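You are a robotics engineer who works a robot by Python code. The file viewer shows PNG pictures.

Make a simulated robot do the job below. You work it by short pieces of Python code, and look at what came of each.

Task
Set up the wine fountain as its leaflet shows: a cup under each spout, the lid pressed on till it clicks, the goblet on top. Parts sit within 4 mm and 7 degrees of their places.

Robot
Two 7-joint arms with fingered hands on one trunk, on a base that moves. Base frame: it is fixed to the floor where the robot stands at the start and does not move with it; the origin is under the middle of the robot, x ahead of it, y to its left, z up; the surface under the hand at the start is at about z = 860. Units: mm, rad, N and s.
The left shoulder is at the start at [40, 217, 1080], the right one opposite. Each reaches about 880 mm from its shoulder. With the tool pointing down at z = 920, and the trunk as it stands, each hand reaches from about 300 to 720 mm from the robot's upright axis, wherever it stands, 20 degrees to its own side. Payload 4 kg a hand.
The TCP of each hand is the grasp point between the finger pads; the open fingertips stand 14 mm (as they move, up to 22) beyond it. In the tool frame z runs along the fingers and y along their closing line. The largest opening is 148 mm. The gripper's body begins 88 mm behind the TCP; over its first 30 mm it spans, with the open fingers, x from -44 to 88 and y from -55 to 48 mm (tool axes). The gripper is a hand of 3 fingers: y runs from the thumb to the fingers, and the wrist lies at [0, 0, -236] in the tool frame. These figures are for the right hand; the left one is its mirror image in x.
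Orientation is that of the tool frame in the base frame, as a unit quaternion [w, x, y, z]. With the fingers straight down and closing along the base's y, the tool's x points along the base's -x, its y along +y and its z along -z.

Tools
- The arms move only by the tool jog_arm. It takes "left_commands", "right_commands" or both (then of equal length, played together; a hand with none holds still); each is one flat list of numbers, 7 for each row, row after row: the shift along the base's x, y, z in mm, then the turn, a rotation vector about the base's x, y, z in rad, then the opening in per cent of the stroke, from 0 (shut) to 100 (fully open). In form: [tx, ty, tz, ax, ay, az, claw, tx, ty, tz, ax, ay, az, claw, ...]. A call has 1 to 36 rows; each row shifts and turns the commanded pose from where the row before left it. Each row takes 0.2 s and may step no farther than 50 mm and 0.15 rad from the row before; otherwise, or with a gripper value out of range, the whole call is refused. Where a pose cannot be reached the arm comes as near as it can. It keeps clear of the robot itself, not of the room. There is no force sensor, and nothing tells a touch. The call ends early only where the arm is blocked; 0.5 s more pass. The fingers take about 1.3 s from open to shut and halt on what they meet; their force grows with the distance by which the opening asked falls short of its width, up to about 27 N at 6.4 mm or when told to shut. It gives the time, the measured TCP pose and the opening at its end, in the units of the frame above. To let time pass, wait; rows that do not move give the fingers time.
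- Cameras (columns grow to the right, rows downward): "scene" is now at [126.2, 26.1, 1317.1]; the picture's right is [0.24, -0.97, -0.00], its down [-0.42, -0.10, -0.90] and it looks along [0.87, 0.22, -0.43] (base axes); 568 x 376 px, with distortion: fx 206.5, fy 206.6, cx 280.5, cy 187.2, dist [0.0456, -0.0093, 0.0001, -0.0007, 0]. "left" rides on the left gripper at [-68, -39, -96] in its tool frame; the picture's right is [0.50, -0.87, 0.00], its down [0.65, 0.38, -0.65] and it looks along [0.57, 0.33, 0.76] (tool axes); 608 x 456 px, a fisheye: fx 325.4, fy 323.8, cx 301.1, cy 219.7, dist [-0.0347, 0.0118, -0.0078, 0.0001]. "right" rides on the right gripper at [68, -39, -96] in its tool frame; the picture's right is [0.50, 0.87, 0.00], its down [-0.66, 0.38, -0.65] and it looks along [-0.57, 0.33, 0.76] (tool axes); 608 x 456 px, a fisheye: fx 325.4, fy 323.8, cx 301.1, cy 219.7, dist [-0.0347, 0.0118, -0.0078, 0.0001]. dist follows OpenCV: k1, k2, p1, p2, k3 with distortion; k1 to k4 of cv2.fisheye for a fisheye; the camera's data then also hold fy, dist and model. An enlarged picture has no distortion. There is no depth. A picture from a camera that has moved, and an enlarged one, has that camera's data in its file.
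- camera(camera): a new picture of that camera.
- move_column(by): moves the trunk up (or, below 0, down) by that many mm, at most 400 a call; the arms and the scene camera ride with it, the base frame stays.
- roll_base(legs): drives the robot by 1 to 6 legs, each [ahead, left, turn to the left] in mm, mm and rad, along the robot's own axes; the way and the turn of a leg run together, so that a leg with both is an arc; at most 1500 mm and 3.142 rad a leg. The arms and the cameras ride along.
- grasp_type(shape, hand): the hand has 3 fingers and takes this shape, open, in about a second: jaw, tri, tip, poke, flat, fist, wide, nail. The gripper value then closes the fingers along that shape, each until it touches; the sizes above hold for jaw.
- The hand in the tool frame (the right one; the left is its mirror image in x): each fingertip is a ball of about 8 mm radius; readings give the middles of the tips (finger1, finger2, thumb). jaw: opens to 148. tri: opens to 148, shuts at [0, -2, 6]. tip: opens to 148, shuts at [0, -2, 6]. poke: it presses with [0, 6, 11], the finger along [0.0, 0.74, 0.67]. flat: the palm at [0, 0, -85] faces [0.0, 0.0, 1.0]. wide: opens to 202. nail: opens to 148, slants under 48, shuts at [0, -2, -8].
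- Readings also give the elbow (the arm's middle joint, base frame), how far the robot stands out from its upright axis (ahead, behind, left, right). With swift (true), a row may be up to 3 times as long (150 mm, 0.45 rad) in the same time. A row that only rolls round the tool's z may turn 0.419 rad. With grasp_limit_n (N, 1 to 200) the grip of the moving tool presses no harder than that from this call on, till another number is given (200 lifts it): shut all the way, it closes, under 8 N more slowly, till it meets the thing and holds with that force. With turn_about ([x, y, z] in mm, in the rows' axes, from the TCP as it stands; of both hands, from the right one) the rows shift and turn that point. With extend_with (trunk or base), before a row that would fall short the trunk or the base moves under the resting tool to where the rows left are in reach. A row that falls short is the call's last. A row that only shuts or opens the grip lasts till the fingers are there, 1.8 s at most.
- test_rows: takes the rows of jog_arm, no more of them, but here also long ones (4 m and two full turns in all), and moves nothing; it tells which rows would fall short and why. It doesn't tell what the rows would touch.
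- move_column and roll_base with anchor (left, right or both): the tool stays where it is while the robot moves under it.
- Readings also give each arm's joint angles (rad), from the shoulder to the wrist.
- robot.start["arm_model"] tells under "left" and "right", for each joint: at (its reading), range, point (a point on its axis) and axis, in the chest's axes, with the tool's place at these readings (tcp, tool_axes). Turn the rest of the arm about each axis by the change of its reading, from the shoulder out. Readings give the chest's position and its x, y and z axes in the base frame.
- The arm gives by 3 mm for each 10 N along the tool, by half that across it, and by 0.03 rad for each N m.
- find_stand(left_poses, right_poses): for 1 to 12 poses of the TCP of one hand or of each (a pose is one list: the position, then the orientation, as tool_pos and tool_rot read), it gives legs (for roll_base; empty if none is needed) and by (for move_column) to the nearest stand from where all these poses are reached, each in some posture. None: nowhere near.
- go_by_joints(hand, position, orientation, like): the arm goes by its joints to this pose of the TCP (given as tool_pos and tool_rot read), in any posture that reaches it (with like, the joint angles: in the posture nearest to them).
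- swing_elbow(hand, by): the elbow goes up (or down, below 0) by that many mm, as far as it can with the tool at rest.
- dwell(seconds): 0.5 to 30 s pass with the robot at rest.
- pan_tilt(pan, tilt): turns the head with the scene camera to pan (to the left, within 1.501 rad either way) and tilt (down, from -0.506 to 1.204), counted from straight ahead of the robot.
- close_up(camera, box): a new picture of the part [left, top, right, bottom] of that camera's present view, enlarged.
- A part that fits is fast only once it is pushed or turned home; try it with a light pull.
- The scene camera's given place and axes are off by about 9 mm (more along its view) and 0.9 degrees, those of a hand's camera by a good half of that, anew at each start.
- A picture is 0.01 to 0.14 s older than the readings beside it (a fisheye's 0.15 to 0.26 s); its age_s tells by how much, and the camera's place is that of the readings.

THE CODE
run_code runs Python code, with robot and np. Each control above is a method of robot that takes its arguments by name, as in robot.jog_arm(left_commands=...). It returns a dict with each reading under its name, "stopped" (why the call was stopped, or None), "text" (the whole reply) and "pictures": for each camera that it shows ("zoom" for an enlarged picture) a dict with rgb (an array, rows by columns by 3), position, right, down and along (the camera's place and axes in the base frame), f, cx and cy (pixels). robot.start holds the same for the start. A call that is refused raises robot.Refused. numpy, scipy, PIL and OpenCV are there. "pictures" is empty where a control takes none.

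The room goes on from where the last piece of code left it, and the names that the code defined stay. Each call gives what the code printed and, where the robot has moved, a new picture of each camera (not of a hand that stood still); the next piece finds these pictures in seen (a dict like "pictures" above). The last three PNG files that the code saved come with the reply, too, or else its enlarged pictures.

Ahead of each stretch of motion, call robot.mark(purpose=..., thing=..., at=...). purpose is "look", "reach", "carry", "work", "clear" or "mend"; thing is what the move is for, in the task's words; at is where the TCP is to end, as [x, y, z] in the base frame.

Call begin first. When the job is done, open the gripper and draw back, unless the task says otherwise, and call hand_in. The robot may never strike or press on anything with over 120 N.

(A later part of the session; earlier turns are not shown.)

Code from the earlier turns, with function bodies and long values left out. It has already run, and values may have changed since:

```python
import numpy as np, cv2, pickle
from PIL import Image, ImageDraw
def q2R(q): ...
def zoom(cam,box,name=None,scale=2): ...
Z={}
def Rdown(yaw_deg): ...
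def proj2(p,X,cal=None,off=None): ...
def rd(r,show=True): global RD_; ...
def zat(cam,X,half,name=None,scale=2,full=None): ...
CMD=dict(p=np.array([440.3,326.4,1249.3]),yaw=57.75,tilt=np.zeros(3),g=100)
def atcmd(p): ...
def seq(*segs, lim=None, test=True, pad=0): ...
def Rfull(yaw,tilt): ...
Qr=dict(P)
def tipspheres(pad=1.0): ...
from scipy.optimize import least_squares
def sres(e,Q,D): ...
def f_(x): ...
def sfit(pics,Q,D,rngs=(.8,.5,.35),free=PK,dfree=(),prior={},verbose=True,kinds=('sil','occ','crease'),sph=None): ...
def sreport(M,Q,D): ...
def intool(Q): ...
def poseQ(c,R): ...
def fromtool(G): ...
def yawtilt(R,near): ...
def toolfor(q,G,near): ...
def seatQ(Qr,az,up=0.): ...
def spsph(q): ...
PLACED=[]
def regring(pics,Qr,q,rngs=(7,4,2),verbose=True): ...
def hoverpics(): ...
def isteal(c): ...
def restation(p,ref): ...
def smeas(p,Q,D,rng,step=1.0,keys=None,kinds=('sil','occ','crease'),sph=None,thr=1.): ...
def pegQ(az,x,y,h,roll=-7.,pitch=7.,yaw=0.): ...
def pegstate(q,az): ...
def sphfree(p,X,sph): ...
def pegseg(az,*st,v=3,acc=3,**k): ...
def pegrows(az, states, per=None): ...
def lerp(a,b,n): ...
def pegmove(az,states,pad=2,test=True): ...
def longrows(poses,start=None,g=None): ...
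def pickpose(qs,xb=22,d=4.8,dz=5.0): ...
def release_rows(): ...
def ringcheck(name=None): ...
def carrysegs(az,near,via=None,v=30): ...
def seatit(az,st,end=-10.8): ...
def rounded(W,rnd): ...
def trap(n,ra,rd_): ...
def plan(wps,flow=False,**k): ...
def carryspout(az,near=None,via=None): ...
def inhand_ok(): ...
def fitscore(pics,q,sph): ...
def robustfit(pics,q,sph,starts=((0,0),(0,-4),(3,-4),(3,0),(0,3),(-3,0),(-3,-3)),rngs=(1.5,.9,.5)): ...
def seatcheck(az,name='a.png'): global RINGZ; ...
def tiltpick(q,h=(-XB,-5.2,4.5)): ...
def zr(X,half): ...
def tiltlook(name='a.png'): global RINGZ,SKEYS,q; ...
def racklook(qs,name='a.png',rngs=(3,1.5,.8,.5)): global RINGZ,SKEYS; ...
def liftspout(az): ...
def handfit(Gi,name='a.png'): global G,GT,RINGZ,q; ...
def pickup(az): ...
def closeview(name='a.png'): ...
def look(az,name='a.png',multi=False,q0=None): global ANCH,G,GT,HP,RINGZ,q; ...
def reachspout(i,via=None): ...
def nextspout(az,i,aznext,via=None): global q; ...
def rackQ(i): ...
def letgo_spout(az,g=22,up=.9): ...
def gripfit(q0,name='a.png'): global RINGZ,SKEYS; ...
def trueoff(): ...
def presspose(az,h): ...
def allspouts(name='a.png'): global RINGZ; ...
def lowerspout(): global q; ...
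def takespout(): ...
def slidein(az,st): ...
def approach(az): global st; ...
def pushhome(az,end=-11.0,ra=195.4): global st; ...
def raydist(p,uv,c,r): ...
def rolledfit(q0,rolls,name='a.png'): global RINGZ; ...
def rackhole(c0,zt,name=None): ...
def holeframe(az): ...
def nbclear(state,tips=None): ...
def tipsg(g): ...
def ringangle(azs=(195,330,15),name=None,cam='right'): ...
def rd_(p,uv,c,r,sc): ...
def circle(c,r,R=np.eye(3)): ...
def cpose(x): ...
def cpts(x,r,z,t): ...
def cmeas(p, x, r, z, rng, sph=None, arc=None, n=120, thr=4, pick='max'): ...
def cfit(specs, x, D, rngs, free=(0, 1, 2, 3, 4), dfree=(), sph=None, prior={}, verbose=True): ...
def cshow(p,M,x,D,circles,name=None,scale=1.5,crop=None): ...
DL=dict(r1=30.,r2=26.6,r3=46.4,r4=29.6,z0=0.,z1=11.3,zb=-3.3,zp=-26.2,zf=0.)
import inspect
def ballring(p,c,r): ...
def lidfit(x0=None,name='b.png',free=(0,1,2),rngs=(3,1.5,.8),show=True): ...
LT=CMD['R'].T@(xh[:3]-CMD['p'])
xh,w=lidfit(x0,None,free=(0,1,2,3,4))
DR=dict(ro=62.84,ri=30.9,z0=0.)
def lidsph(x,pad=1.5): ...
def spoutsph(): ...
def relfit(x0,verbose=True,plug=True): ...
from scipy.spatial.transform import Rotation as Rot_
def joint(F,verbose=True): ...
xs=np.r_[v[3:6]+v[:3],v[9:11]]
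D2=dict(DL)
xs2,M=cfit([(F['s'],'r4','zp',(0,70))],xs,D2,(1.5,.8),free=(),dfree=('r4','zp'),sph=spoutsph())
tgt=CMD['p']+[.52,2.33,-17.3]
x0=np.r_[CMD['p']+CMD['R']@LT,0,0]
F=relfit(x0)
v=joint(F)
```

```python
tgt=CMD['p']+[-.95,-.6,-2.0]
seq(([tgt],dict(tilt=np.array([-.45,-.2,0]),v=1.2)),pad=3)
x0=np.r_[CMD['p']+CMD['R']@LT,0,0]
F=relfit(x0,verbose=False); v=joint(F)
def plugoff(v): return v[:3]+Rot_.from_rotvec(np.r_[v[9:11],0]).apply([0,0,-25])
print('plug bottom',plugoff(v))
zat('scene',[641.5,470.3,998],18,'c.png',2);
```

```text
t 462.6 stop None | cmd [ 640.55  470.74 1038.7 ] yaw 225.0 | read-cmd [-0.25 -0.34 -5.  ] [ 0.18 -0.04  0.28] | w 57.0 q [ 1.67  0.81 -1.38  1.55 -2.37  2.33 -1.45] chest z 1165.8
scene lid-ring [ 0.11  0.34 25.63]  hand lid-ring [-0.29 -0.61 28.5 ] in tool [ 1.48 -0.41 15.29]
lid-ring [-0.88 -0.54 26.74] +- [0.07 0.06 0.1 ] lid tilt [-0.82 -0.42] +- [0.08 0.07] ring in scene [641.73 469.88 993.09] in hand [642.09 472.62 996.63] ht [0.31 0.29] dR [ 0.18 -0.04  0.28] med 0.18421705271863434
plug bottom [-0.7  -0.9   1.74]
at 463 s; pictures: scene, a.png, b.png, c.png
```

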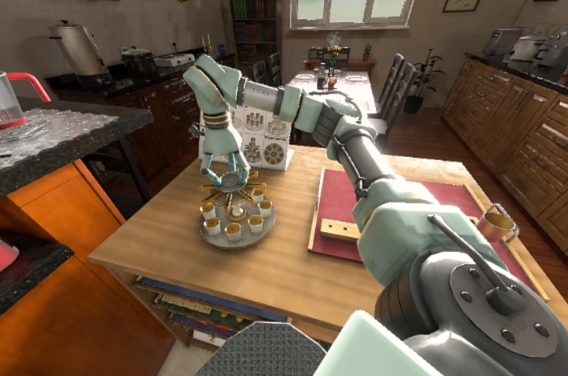

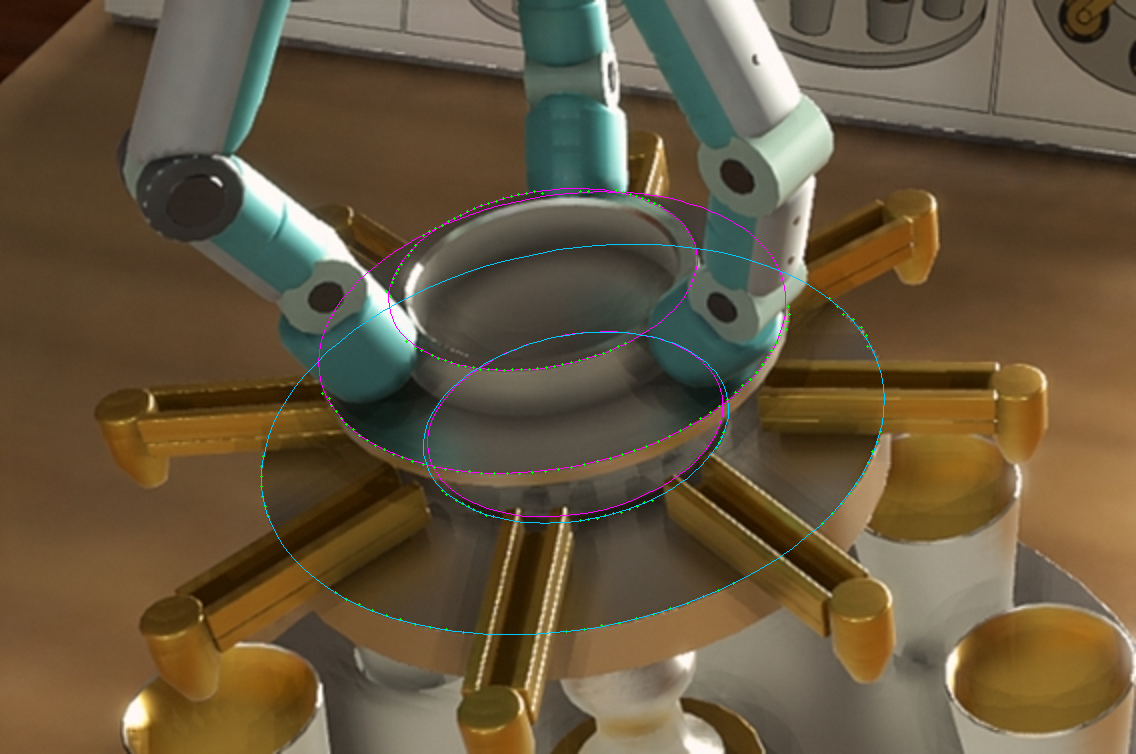

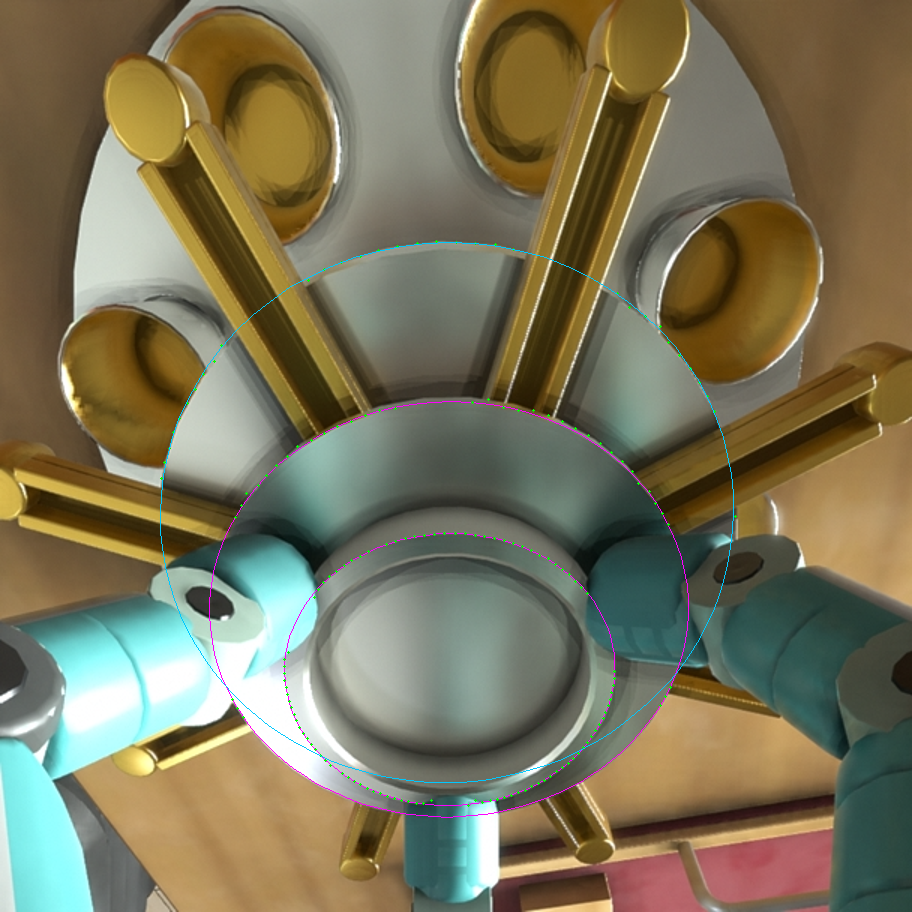

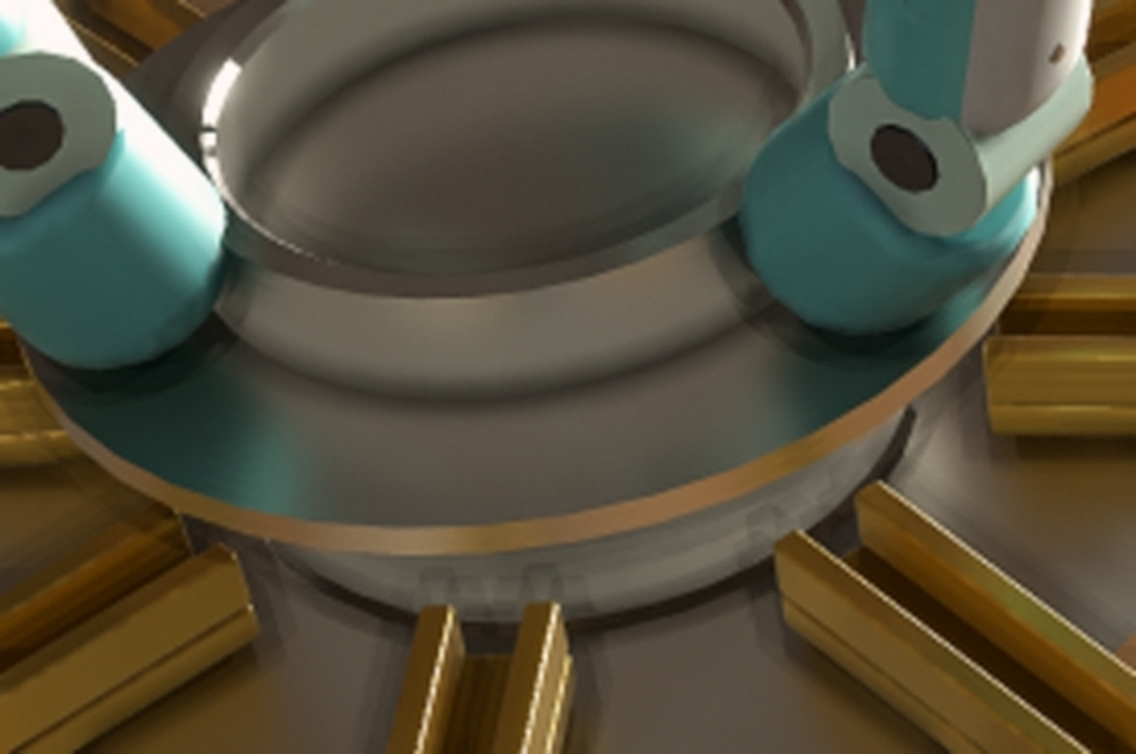

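```python
D2=dict(DR,zb=-13.)
_,M=cfit([(F['s'],'ro','zb',(0,70))],F['rs'],D2,(3,1),free=(),dfree=('zb',),sph=spoutsph()); DR['zb']=D2['zb']
def relfit(x0,dguess,verbose=False,lidfree=(0,1,2,3,4)):
    s=zat('scene',[641.5,470.3,(x0[2]+994)/2-3],40); h=atcmd(zoom('right',[150,0,460,250])); ts=tipspheres(2.)
    xr0=np.r_[641.1,469.5,Qr['r_z'],0,0]
    xh,Mh=cfit([(h,'r3','z0',(0,110)),(h,'r1','z1',None)],x0,DL,(2,1.2,.7),free=lidfree,sph=ts,verbose=verbose)
    xs=xh.copy(); xs[:3]=xr0[:3]+dguess
    xs,Ms=cfit([(s,'r3','z0',(0,110)),(s,'r1','z1',None)],xs,DL,(2,1.2,.7),free=(0,1,2),sph=ts,verbose=verbose,prior={2:(xs[2],1.)})
    sp=spoutsph()
    rs,Mrs=cfit([(s,'ro','z0',None),(s,'ro','zb',(0,70))],xr0,DR,(1.5,.8),free=(0,1,2),sph=np.concatenate([ts,sp,lidsph(xs)]),verbose=verbose,prior={2:(Qr['r_z'],.1)})
    rh0=xr0.copy(); rh0[:3]=xh[:3]-(xs[:3]-rs[:3]); sp2=sp.copy(); sp2[:,:3]+=rh0[:3]-rs[:3]; sph=np.concatenate([ts,sp2,lidsph(xh)])
    rh,Mrh=cfit([(h,'ro','z0',(35,110))],rh0,DR,(1.5,.8),free=(0,1),sph=sph,verbose=verbose)
    rh,Mrh=cfit([(h,'ro','z0',(0,110)),(h,'ro','zb',(0,15))],rh,DR,(.6,.5),free=(0,1,2),sph=sph,verbose=verbose,prior={2:(rh0[2],1.)})
    a=cshow(s,Ms+Mrs,xs,DL,[('r3','z0'),('r1','z1'),('r4','zp')],None,2); d=ImageDraw.Draw(a)
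    for rk in('ro','ri'): d.line([tuple(u) for u in (proj2(s,cpts(rs,DR[rk],0,np.linspace(0,6.284,97)))+.5)*2-.5],fill=(0,200,255))
    a.save('a.png'); b=cshow(h,Mh+Mrh,xh,DL,[('r3','z0'),('r1','z1')],None,1.5); d=ImageDraw.Draw(b)
    d.line([tuple(u) for u in (proj2(h,cpts(rh,DR['ro'],0,np.linspace(0,6.284,97)))+.5)*1.5-.5],fill=(0,200,255)); b.save('b.png')
    print('scene lid-ring',xs[:3]-rs[:3],' hand lid-ring',xh[:3]-rh[:3],'in tool',CMD['R'].T@(xh[:3]-CMD['p']),np.degrees(xh[3:]))
    return dict(s=s,h=h,xh=xh,xs=xs,rs=rs,rh=rh,Mh=Mh,Ms=Ms,Mrs=Mrs,Mrh=Mrh)
F=relfit(x0,np.array([-.3,0,26.]),True); v=joint(F); print('plug bottom',plugoff(v))
```

```text
n [31] med 0.18 [641.2  469.52 993.67] [0. 0.] {'zb': np.float64(-12.04)}
n [39, 97] med 0.16 [ 641.35  471.96 1023.41] [-0.45 -0.16] {}
n [54, 68] med 0.17 [ 641.23  469.82 1019.36] [-0.45 -0.16] {}
n [46, 31] med 0.14 [641.2  469.48 993.69] [0. 0.] {}
n [20] med 0.23 [641.53 471.96 997.75] [0. 0.] {}
n [33, 10] med 0.29 [641.53 471.91 997.68] [0. 0.] {}
scene lid-ring [ 0.03  0.33 25.66]  hand lid-ring [-0.17  0.05 25.73] in tool [ 1.47 -0.41 15.28] [-0.45 -0.16]
lid-ring [-0.22  0.1  25.89] +- [0.06 0.05 0.09] lid tilt [-0.67 -0.27] +- [0.08 0.07] ring in scene [641.09 469.4  993.83] in hand [641.52 471.9  997.49] ht [0.15 0.11] dR [ 0.18 -0.04  0.28] med 0.1532417404921846
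plug bottom [-0.1  -0.19  0.89]
at 463 s; pictures: a.png, b.png
```

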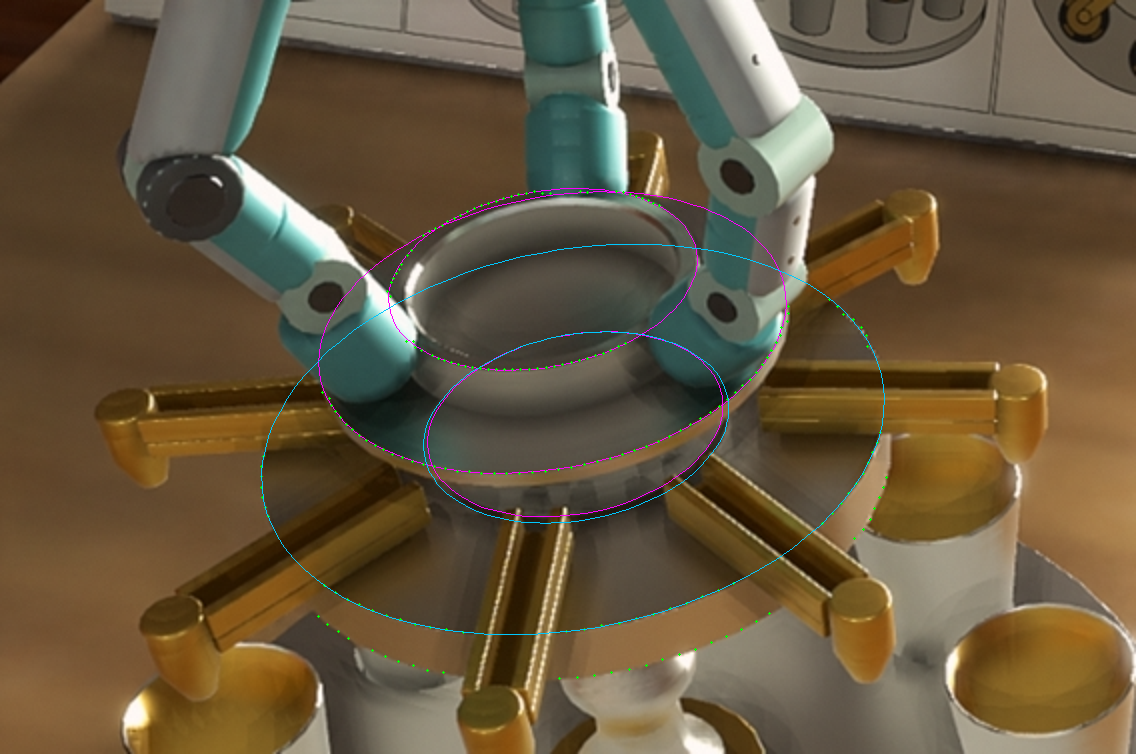

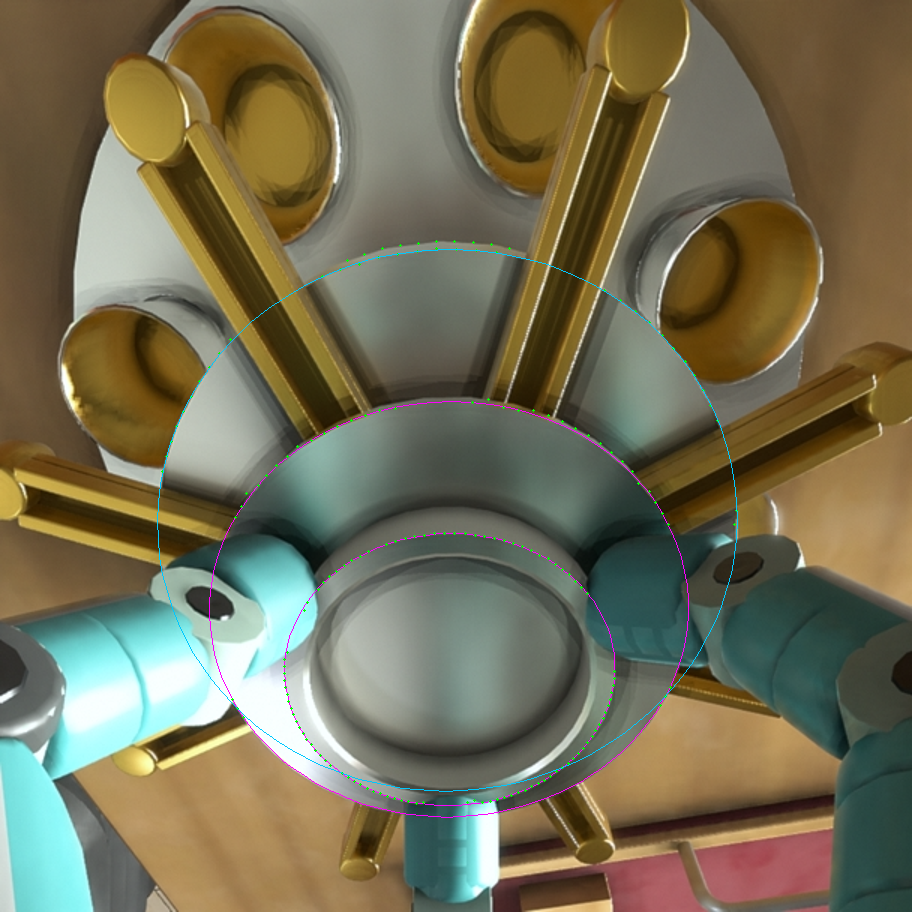

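```python
tgt=CMD['p']+[.1,0,-6.0]
seq(([tgt],dict(tilt=np.array([-.15,-.15,0]),v=2)),pad=3)
x0=np.r_[CMD['p']+CMD['R']@LT,0,0]
F=relfit(x0,np.array([0,0,20.])); v=joint(F); print('plug bottom',plugoff(v), RD_['right_fingertips'])
zat('scene',[641.5,470.3,998],18,'c.png',2);
```

```text
t 464.1 stop None | cmd [ 640.65  470.74 1032.7 ] yaw 225.0 | read-cmd [ 0.75 -2.34 -3.9 ] [-0.23 -0.13  0.28] | w 57.0 q [ 1.65  0.81 -1.38  1.56 -2.37  2.31 -1.44] chest z 1165.8
scene lid-ring [-0.05  0.46 18.88]  hand lid-ring [-0.76 -0.27 18.78] in tool [ 1.55 -0.31 15.35] [-0.21 -0.19]
lid-ring [-0.74 -0.09 19.52] +- [0.06 0.05 0.09] lid tilt [-0.64 -0.32] +- [0.08 0.07] ring in scene [641.   469.33 993.68] in hand [642.28 472.27 997.85] ht [0.43 0.1 ] dR [-0.23 -0.13  0.28] med 0.1481500571953595
plug bottom [-0.6  -0.37 -5.48] [[30.3, 17.4, 4.7], [-30.0, 16.3, 5.3], [0.3, -36.4, 5.1]]
at 464 s; pictures: scene, right, a.png, b.png, c.png
```

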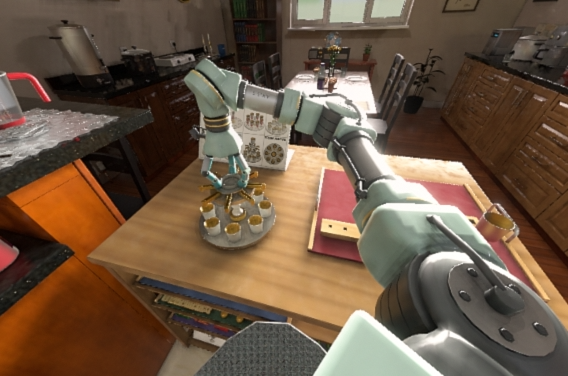

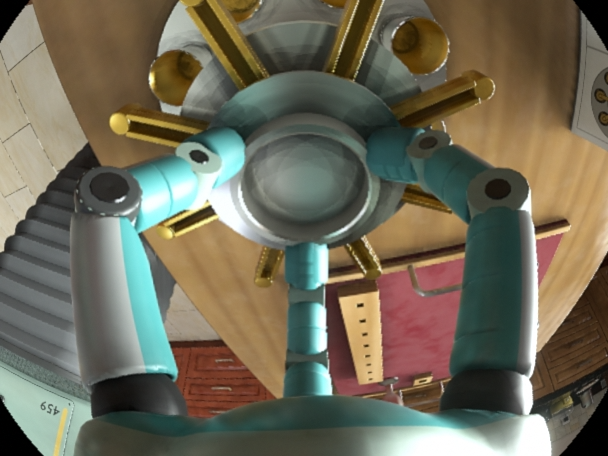

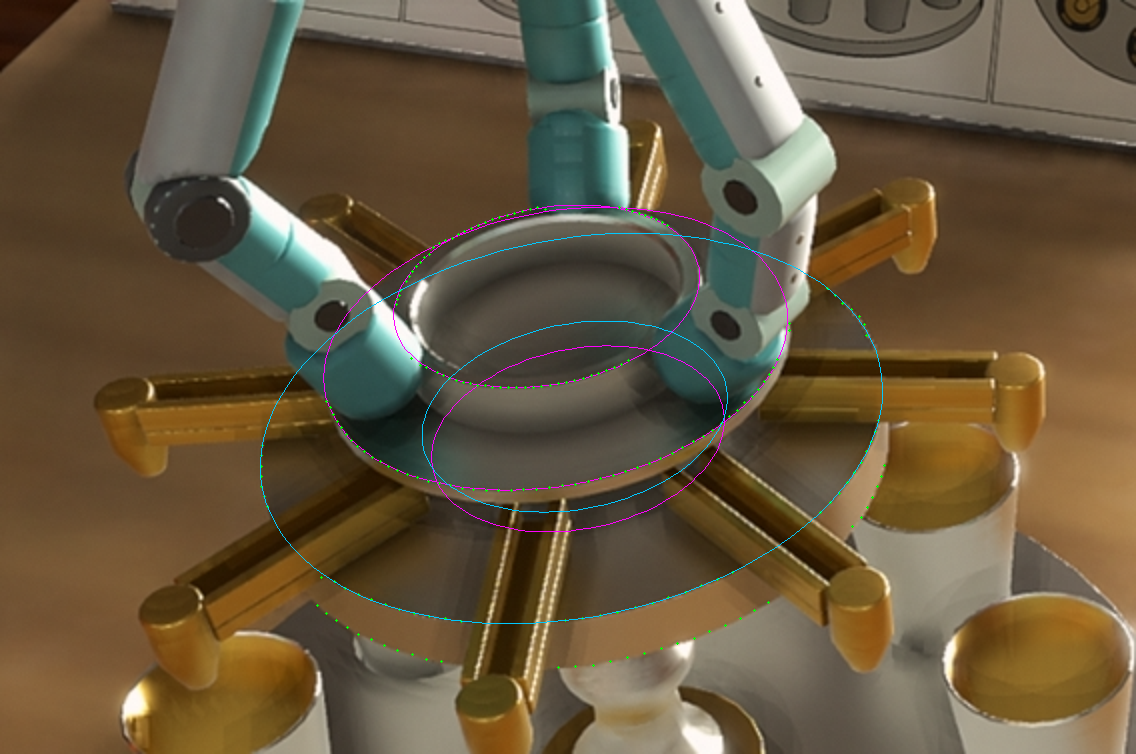

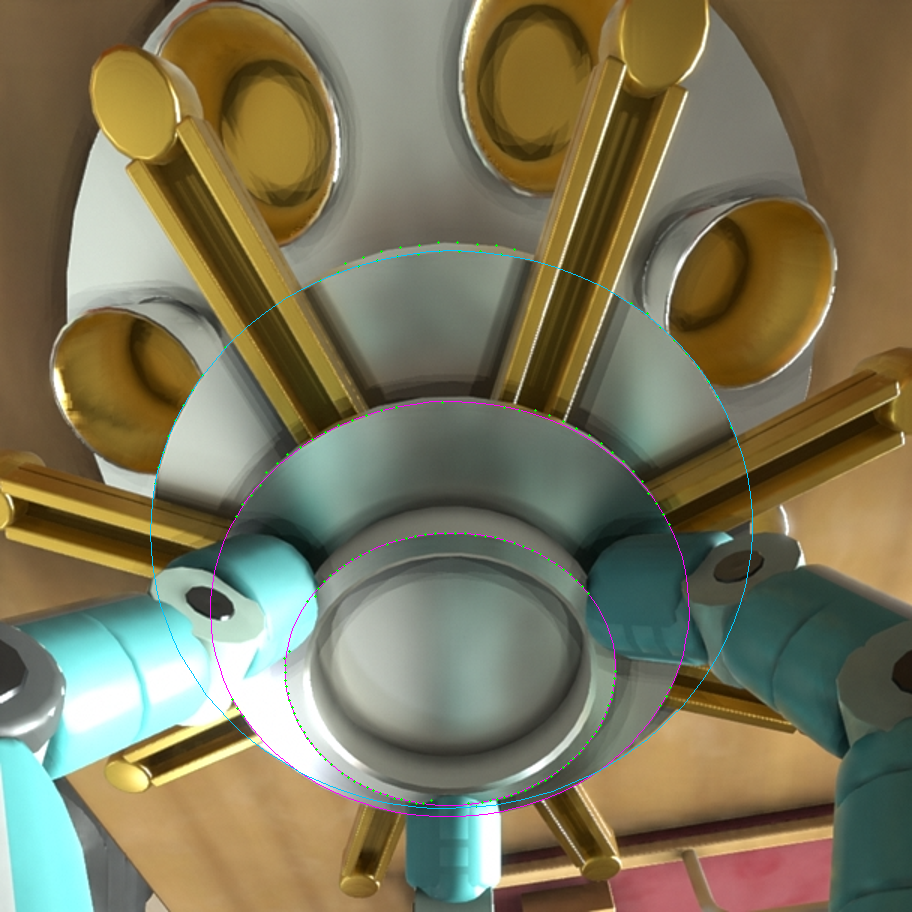

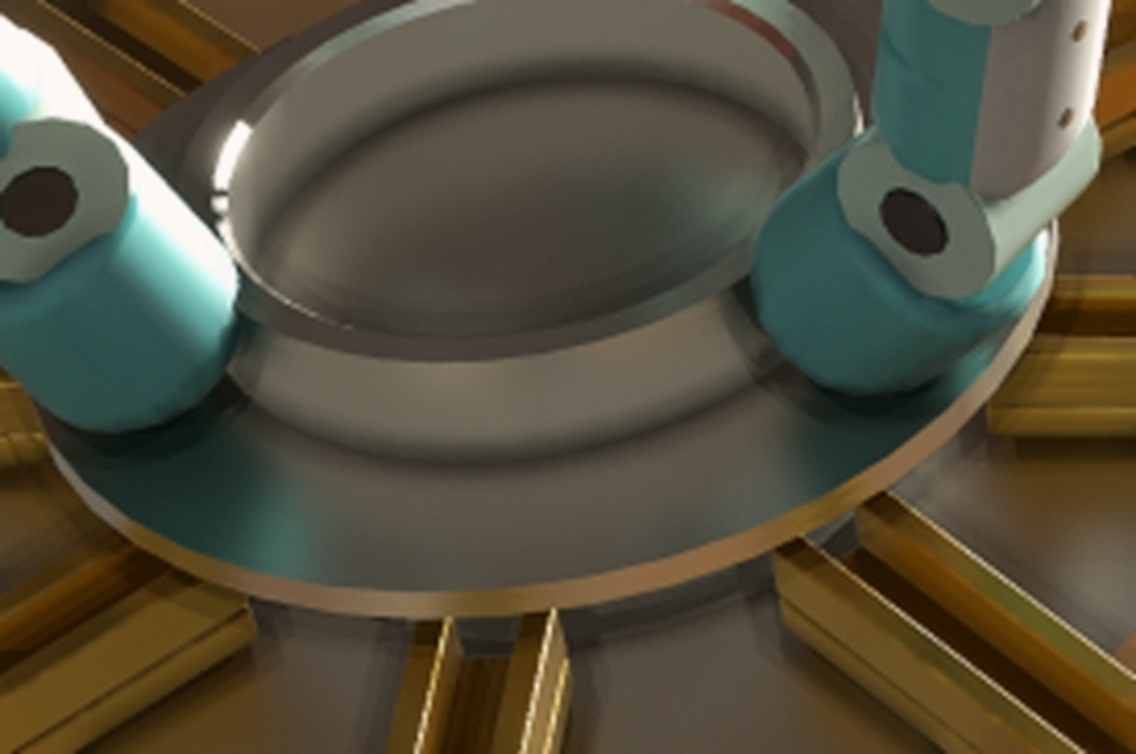

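```python
tgt=CMD['p']+[.4,0.1,-5.0]
seq(([tgt],dict(tilt=np.array([.1,-.05,0]),v=2)),pad=3)
x0=np.r_[CMD['p']+CMD['R']@LT,0,0]
F=relfit(x0,np.array([0,0,15.5])); v=joint(F); print('plug bottom',plugoff(v), RD_['right_fingertips'])
zat('scene',[641.5,470.3,998],30,'c.png',2);
```

```text
t 465.4 stop None | cmd [ 641.05  470.84 1027.7 ] yaw 225.0 | read-cmd [-0.65 -2.54 -4.9 ] [-0.06 -0.06  0.28] | w 57.0 q [ 1.64  0.82 -1.36  1.57 -2.37  2.29 -1.43] chest z 1165.8
scene lid-ring [ 0.29 -0.15 14.28]  hand lid-ring [-0.11 -0.42 14.07] in tool [ 1.57 -0.36 15.3 ] [0.14 0.05]
lid-ring [-0.07 -0.39 14.53] +- [0.05 0.05 0.09] lid tilt [-0.11  0.  ] +- [0.09 0.07] ring in scene [640.98 469.24 993.92] in hand [641.98 472.66 997.86] ht [0.2 0. ] dR [-0.06 -0.06  0.28] med 0.17339510789700815
plug bottom [ -0.07  -0.44 -10.47] [[30.3, 17.4, 4.7], [-30.0, 16.3, 5.3], [0.3, -36.4, 5.1]]
at 465 s; pictures: scene, right, a.png, b.png, c.png
```

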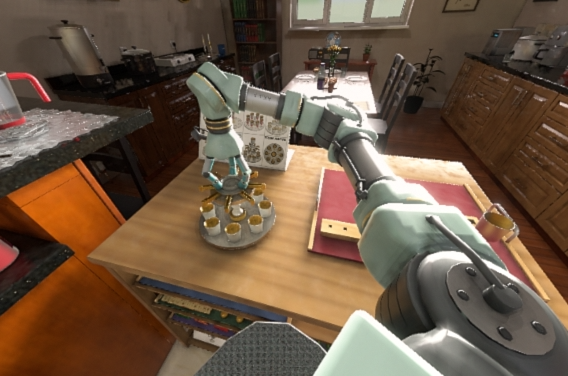

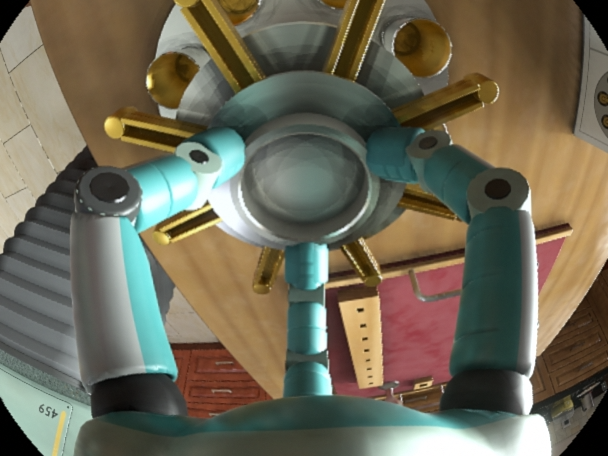

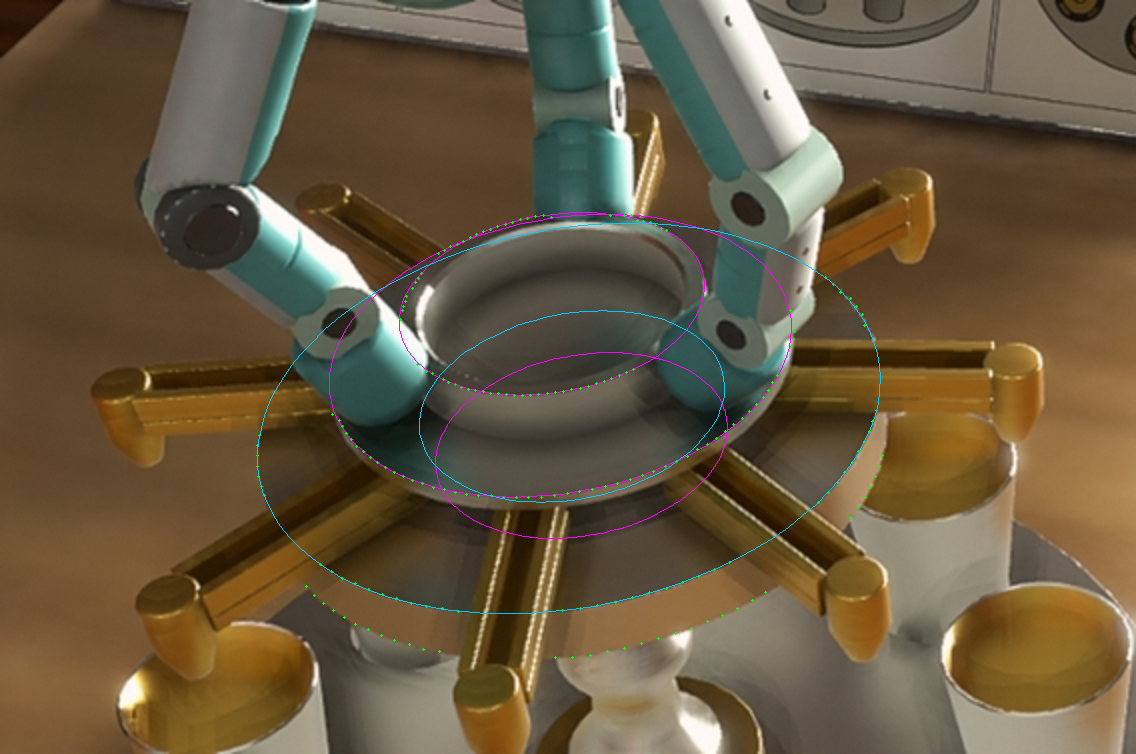

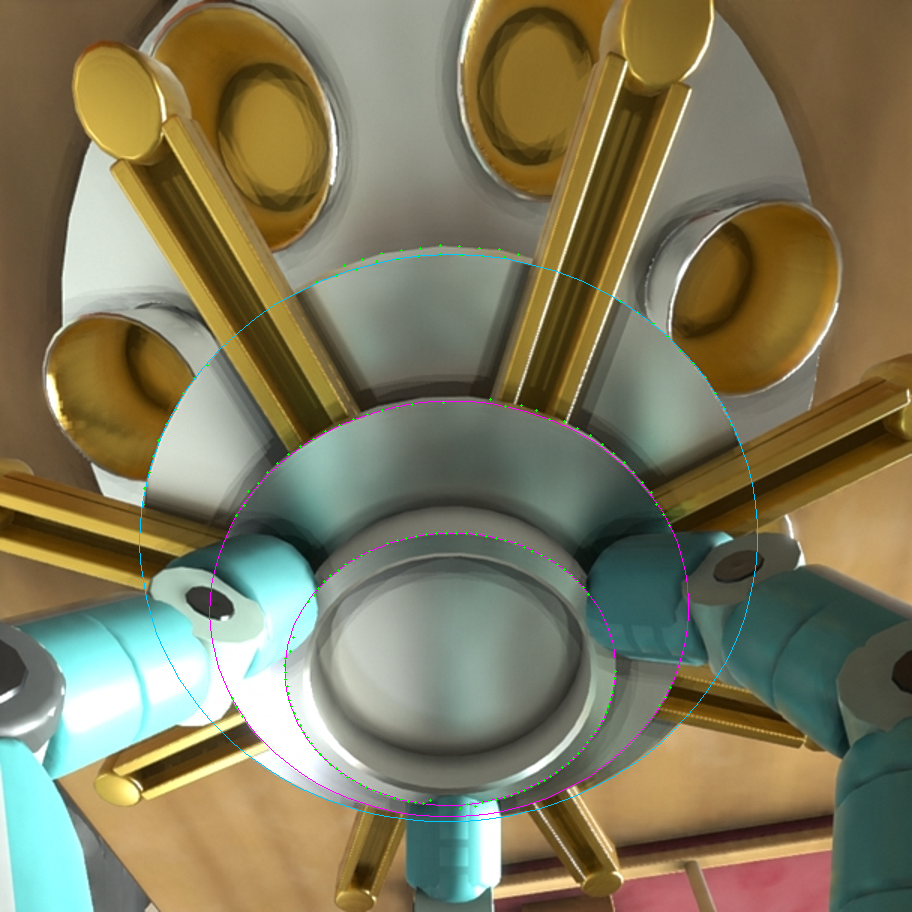

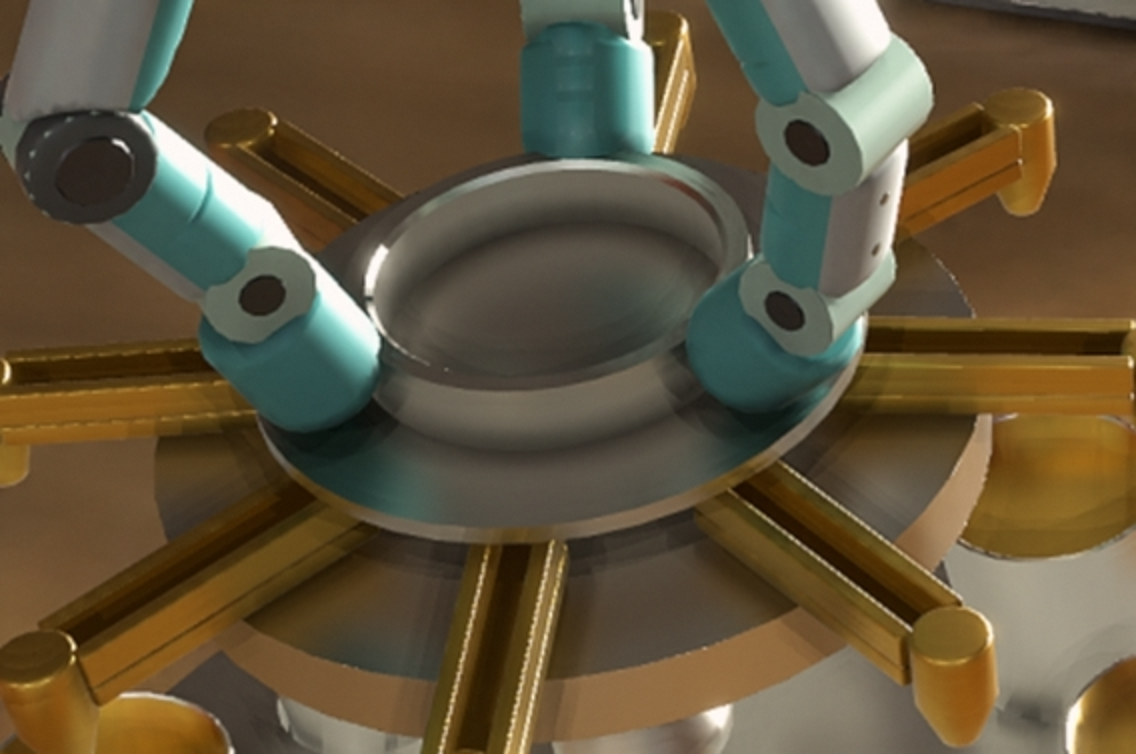

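```python
Z['pre_press']=zat('scene',[641.5,470.3,998],40); PRE=dict(CMD); Fpre=F
robot.mark(purpose='work',thing='lid',at=[641.2,471.1,1020.])
tgt=CMD['p']+[.1,0.3,-7.0]
seq(([tgt],dict(v=2)),pad=3)
x0=np.r_[F['xh'][:3]-[0,0,5.5],0,0]
F=relfit(x0,np.array([0,0,13.5])); v=joint(F); print('plug bottom',plugoff(v), RD_['right_fingertips'])
zat('scene',[641.5,470.3,998],30,'c.png',2);
```

```text
t 466.9 stop None | cmd [ 641.15  471.14 1020.7 ] yaw 225.0 | read-cmd [-0.25 -1.84  1.1 ] [ 0.08 -0.37  0.39] | w 57.3 q [ 1.63  0.81 -1.36  1.56 -2.37  2.29 -1.43] chest z 1165.5
scene lid-ring [-0.07 -0.08 14.05]  hand lid-ring [-0.22 -0.33 13.97] in tool [ 1.65  0.01 14.7 ] [0.24 0.19]
lid-ring [-0.26 -0.3  14.31] +- [0.05 0.05 0.09] lid tilt [ 0.01 -0.03] +- [0.08 0.07] ring in scene [640.99 469.62 993.58] in hand [642.54 472.65 991.68] ht [0.17 0.22] dR [ 0.08 -0.37  0.39] med 0.16511171021619928
plug bottom [ -0.24  -0.29 -10.69] [[30.3, 17.4, 4.7], [-30.0, 16.3, 5.3], [0.3, -34.9, 5.1]]
at 467 s; pictures: scene, a.png, b.png, c.png
```

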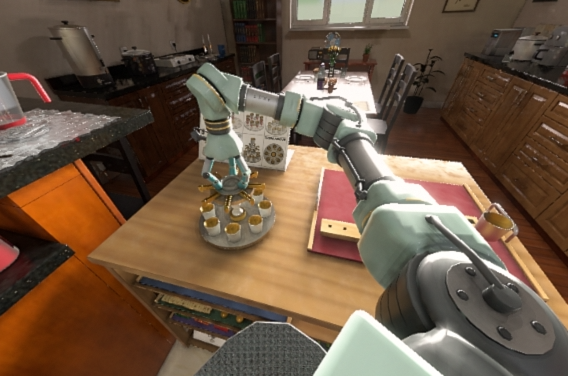

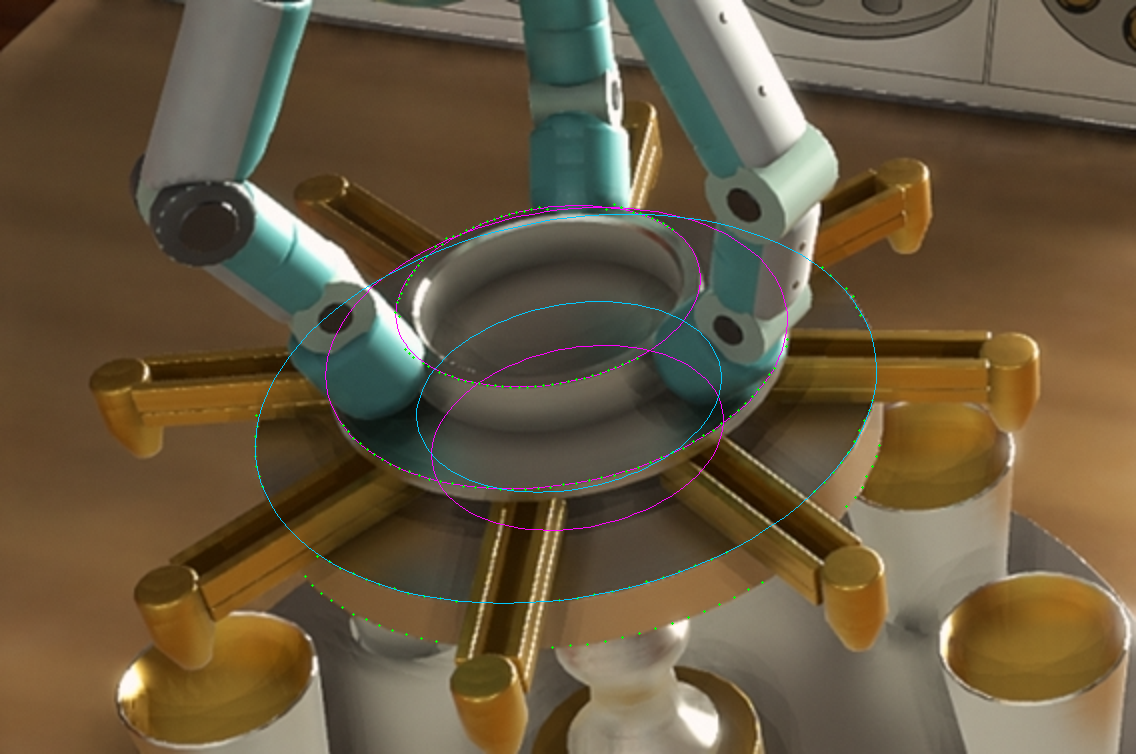

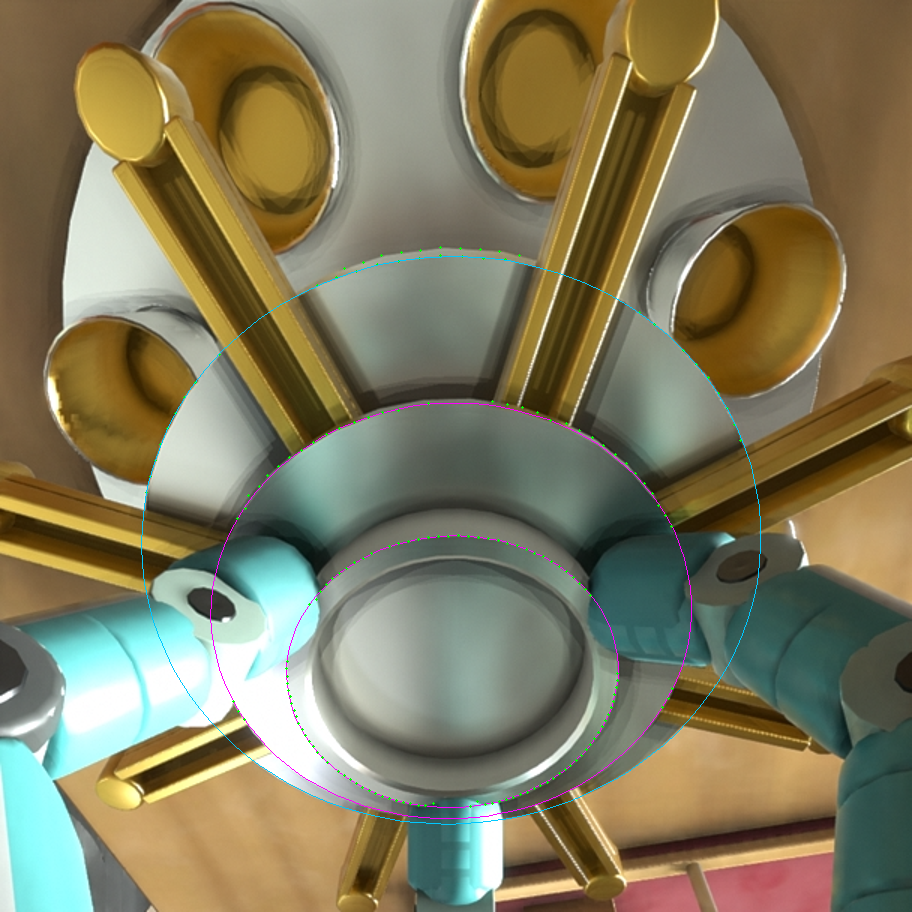

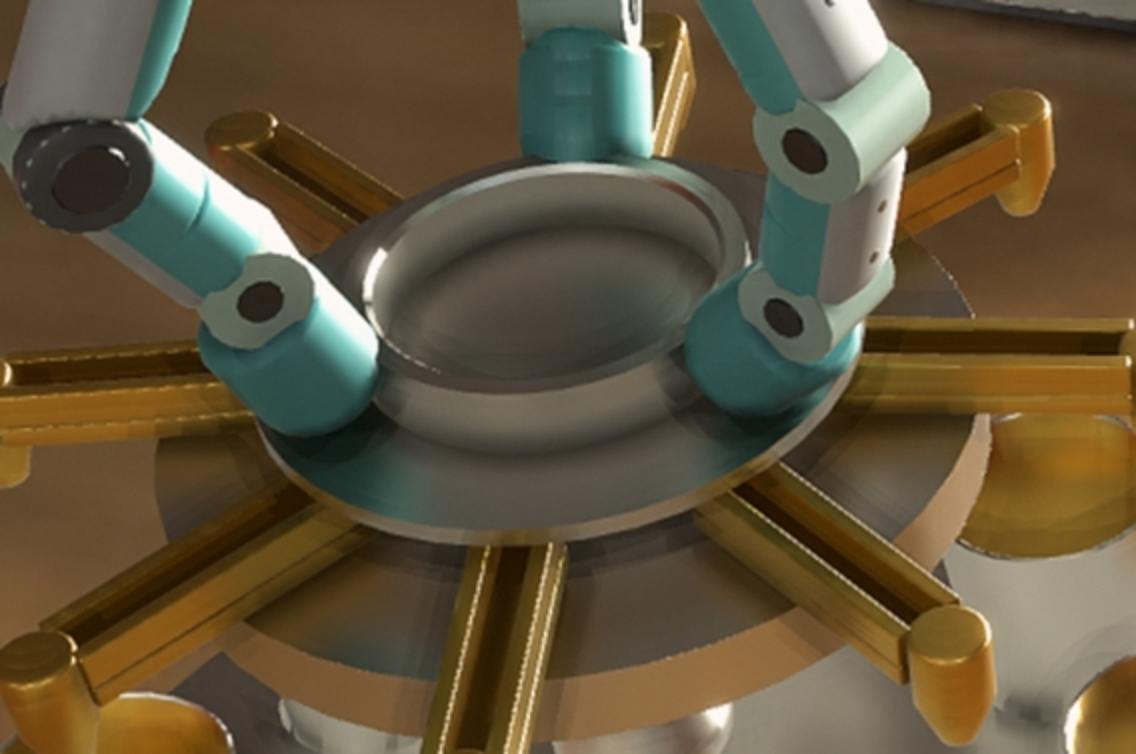

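```python
Z['press1']=zat('scene',[641.5,470.3,998],40); Fp1=F
tgt=CMD['p']+[0,0,-6.5]
seq(([tgt],dict(v=2)),pad=3)
x0=np.r_[F['xh'][:3]-[0,0,5.8],0,0]
F=relfit(x0,np.array([0,0,13.5])); v=joint(F); print('plug bottom',plugoff(v), RD_['right_fingertips'])
Z['press2']=zat('scene',[641.5,470.3,998],40)
zat('scene',[641.5,470.3,998],30,'c.png',2);
```

```text
t 468.4 stop None | cmd [ 641.15  471.14 1014.2 ] yaw 225.0 | read-cmd [-0.65 -2.14  6.5 ] [ 0.22 -0.44  0.28] | w 57.9 q [ 1.63  0.81 -1.36  1.56 -2.37  2.28 -1.43] chest z 1166.9
scene lid-ring [-0.55 -0.33 13.87]  hand lid-ring [ 0.04 -0.05 12.96] in tool [ 1.63  0.3  14.42] [0.04 0.22]
lid-ring [ 0.01 -0.02 13.5 ] +- [0.05 0.05 0.09] lid tilt [-0.01 -0.09] +- [0.08 0.08] ring in scene [640.62 469.41 993.53] in hand [642.45 472.14 986.3 ] ht [0.05 0.3 ] dR [ 0.22 -0.44  0.28] med 0.17405985205737579
plug bottom [  0.05  -0.02 -11.5 ] [[29.5, 18.6, 4.9], [-28.9, 17.7, 4.3], [0.3, -34.9, 5.1]]
at 468 s; pictures: scene, a.png, b.png, c.png
```

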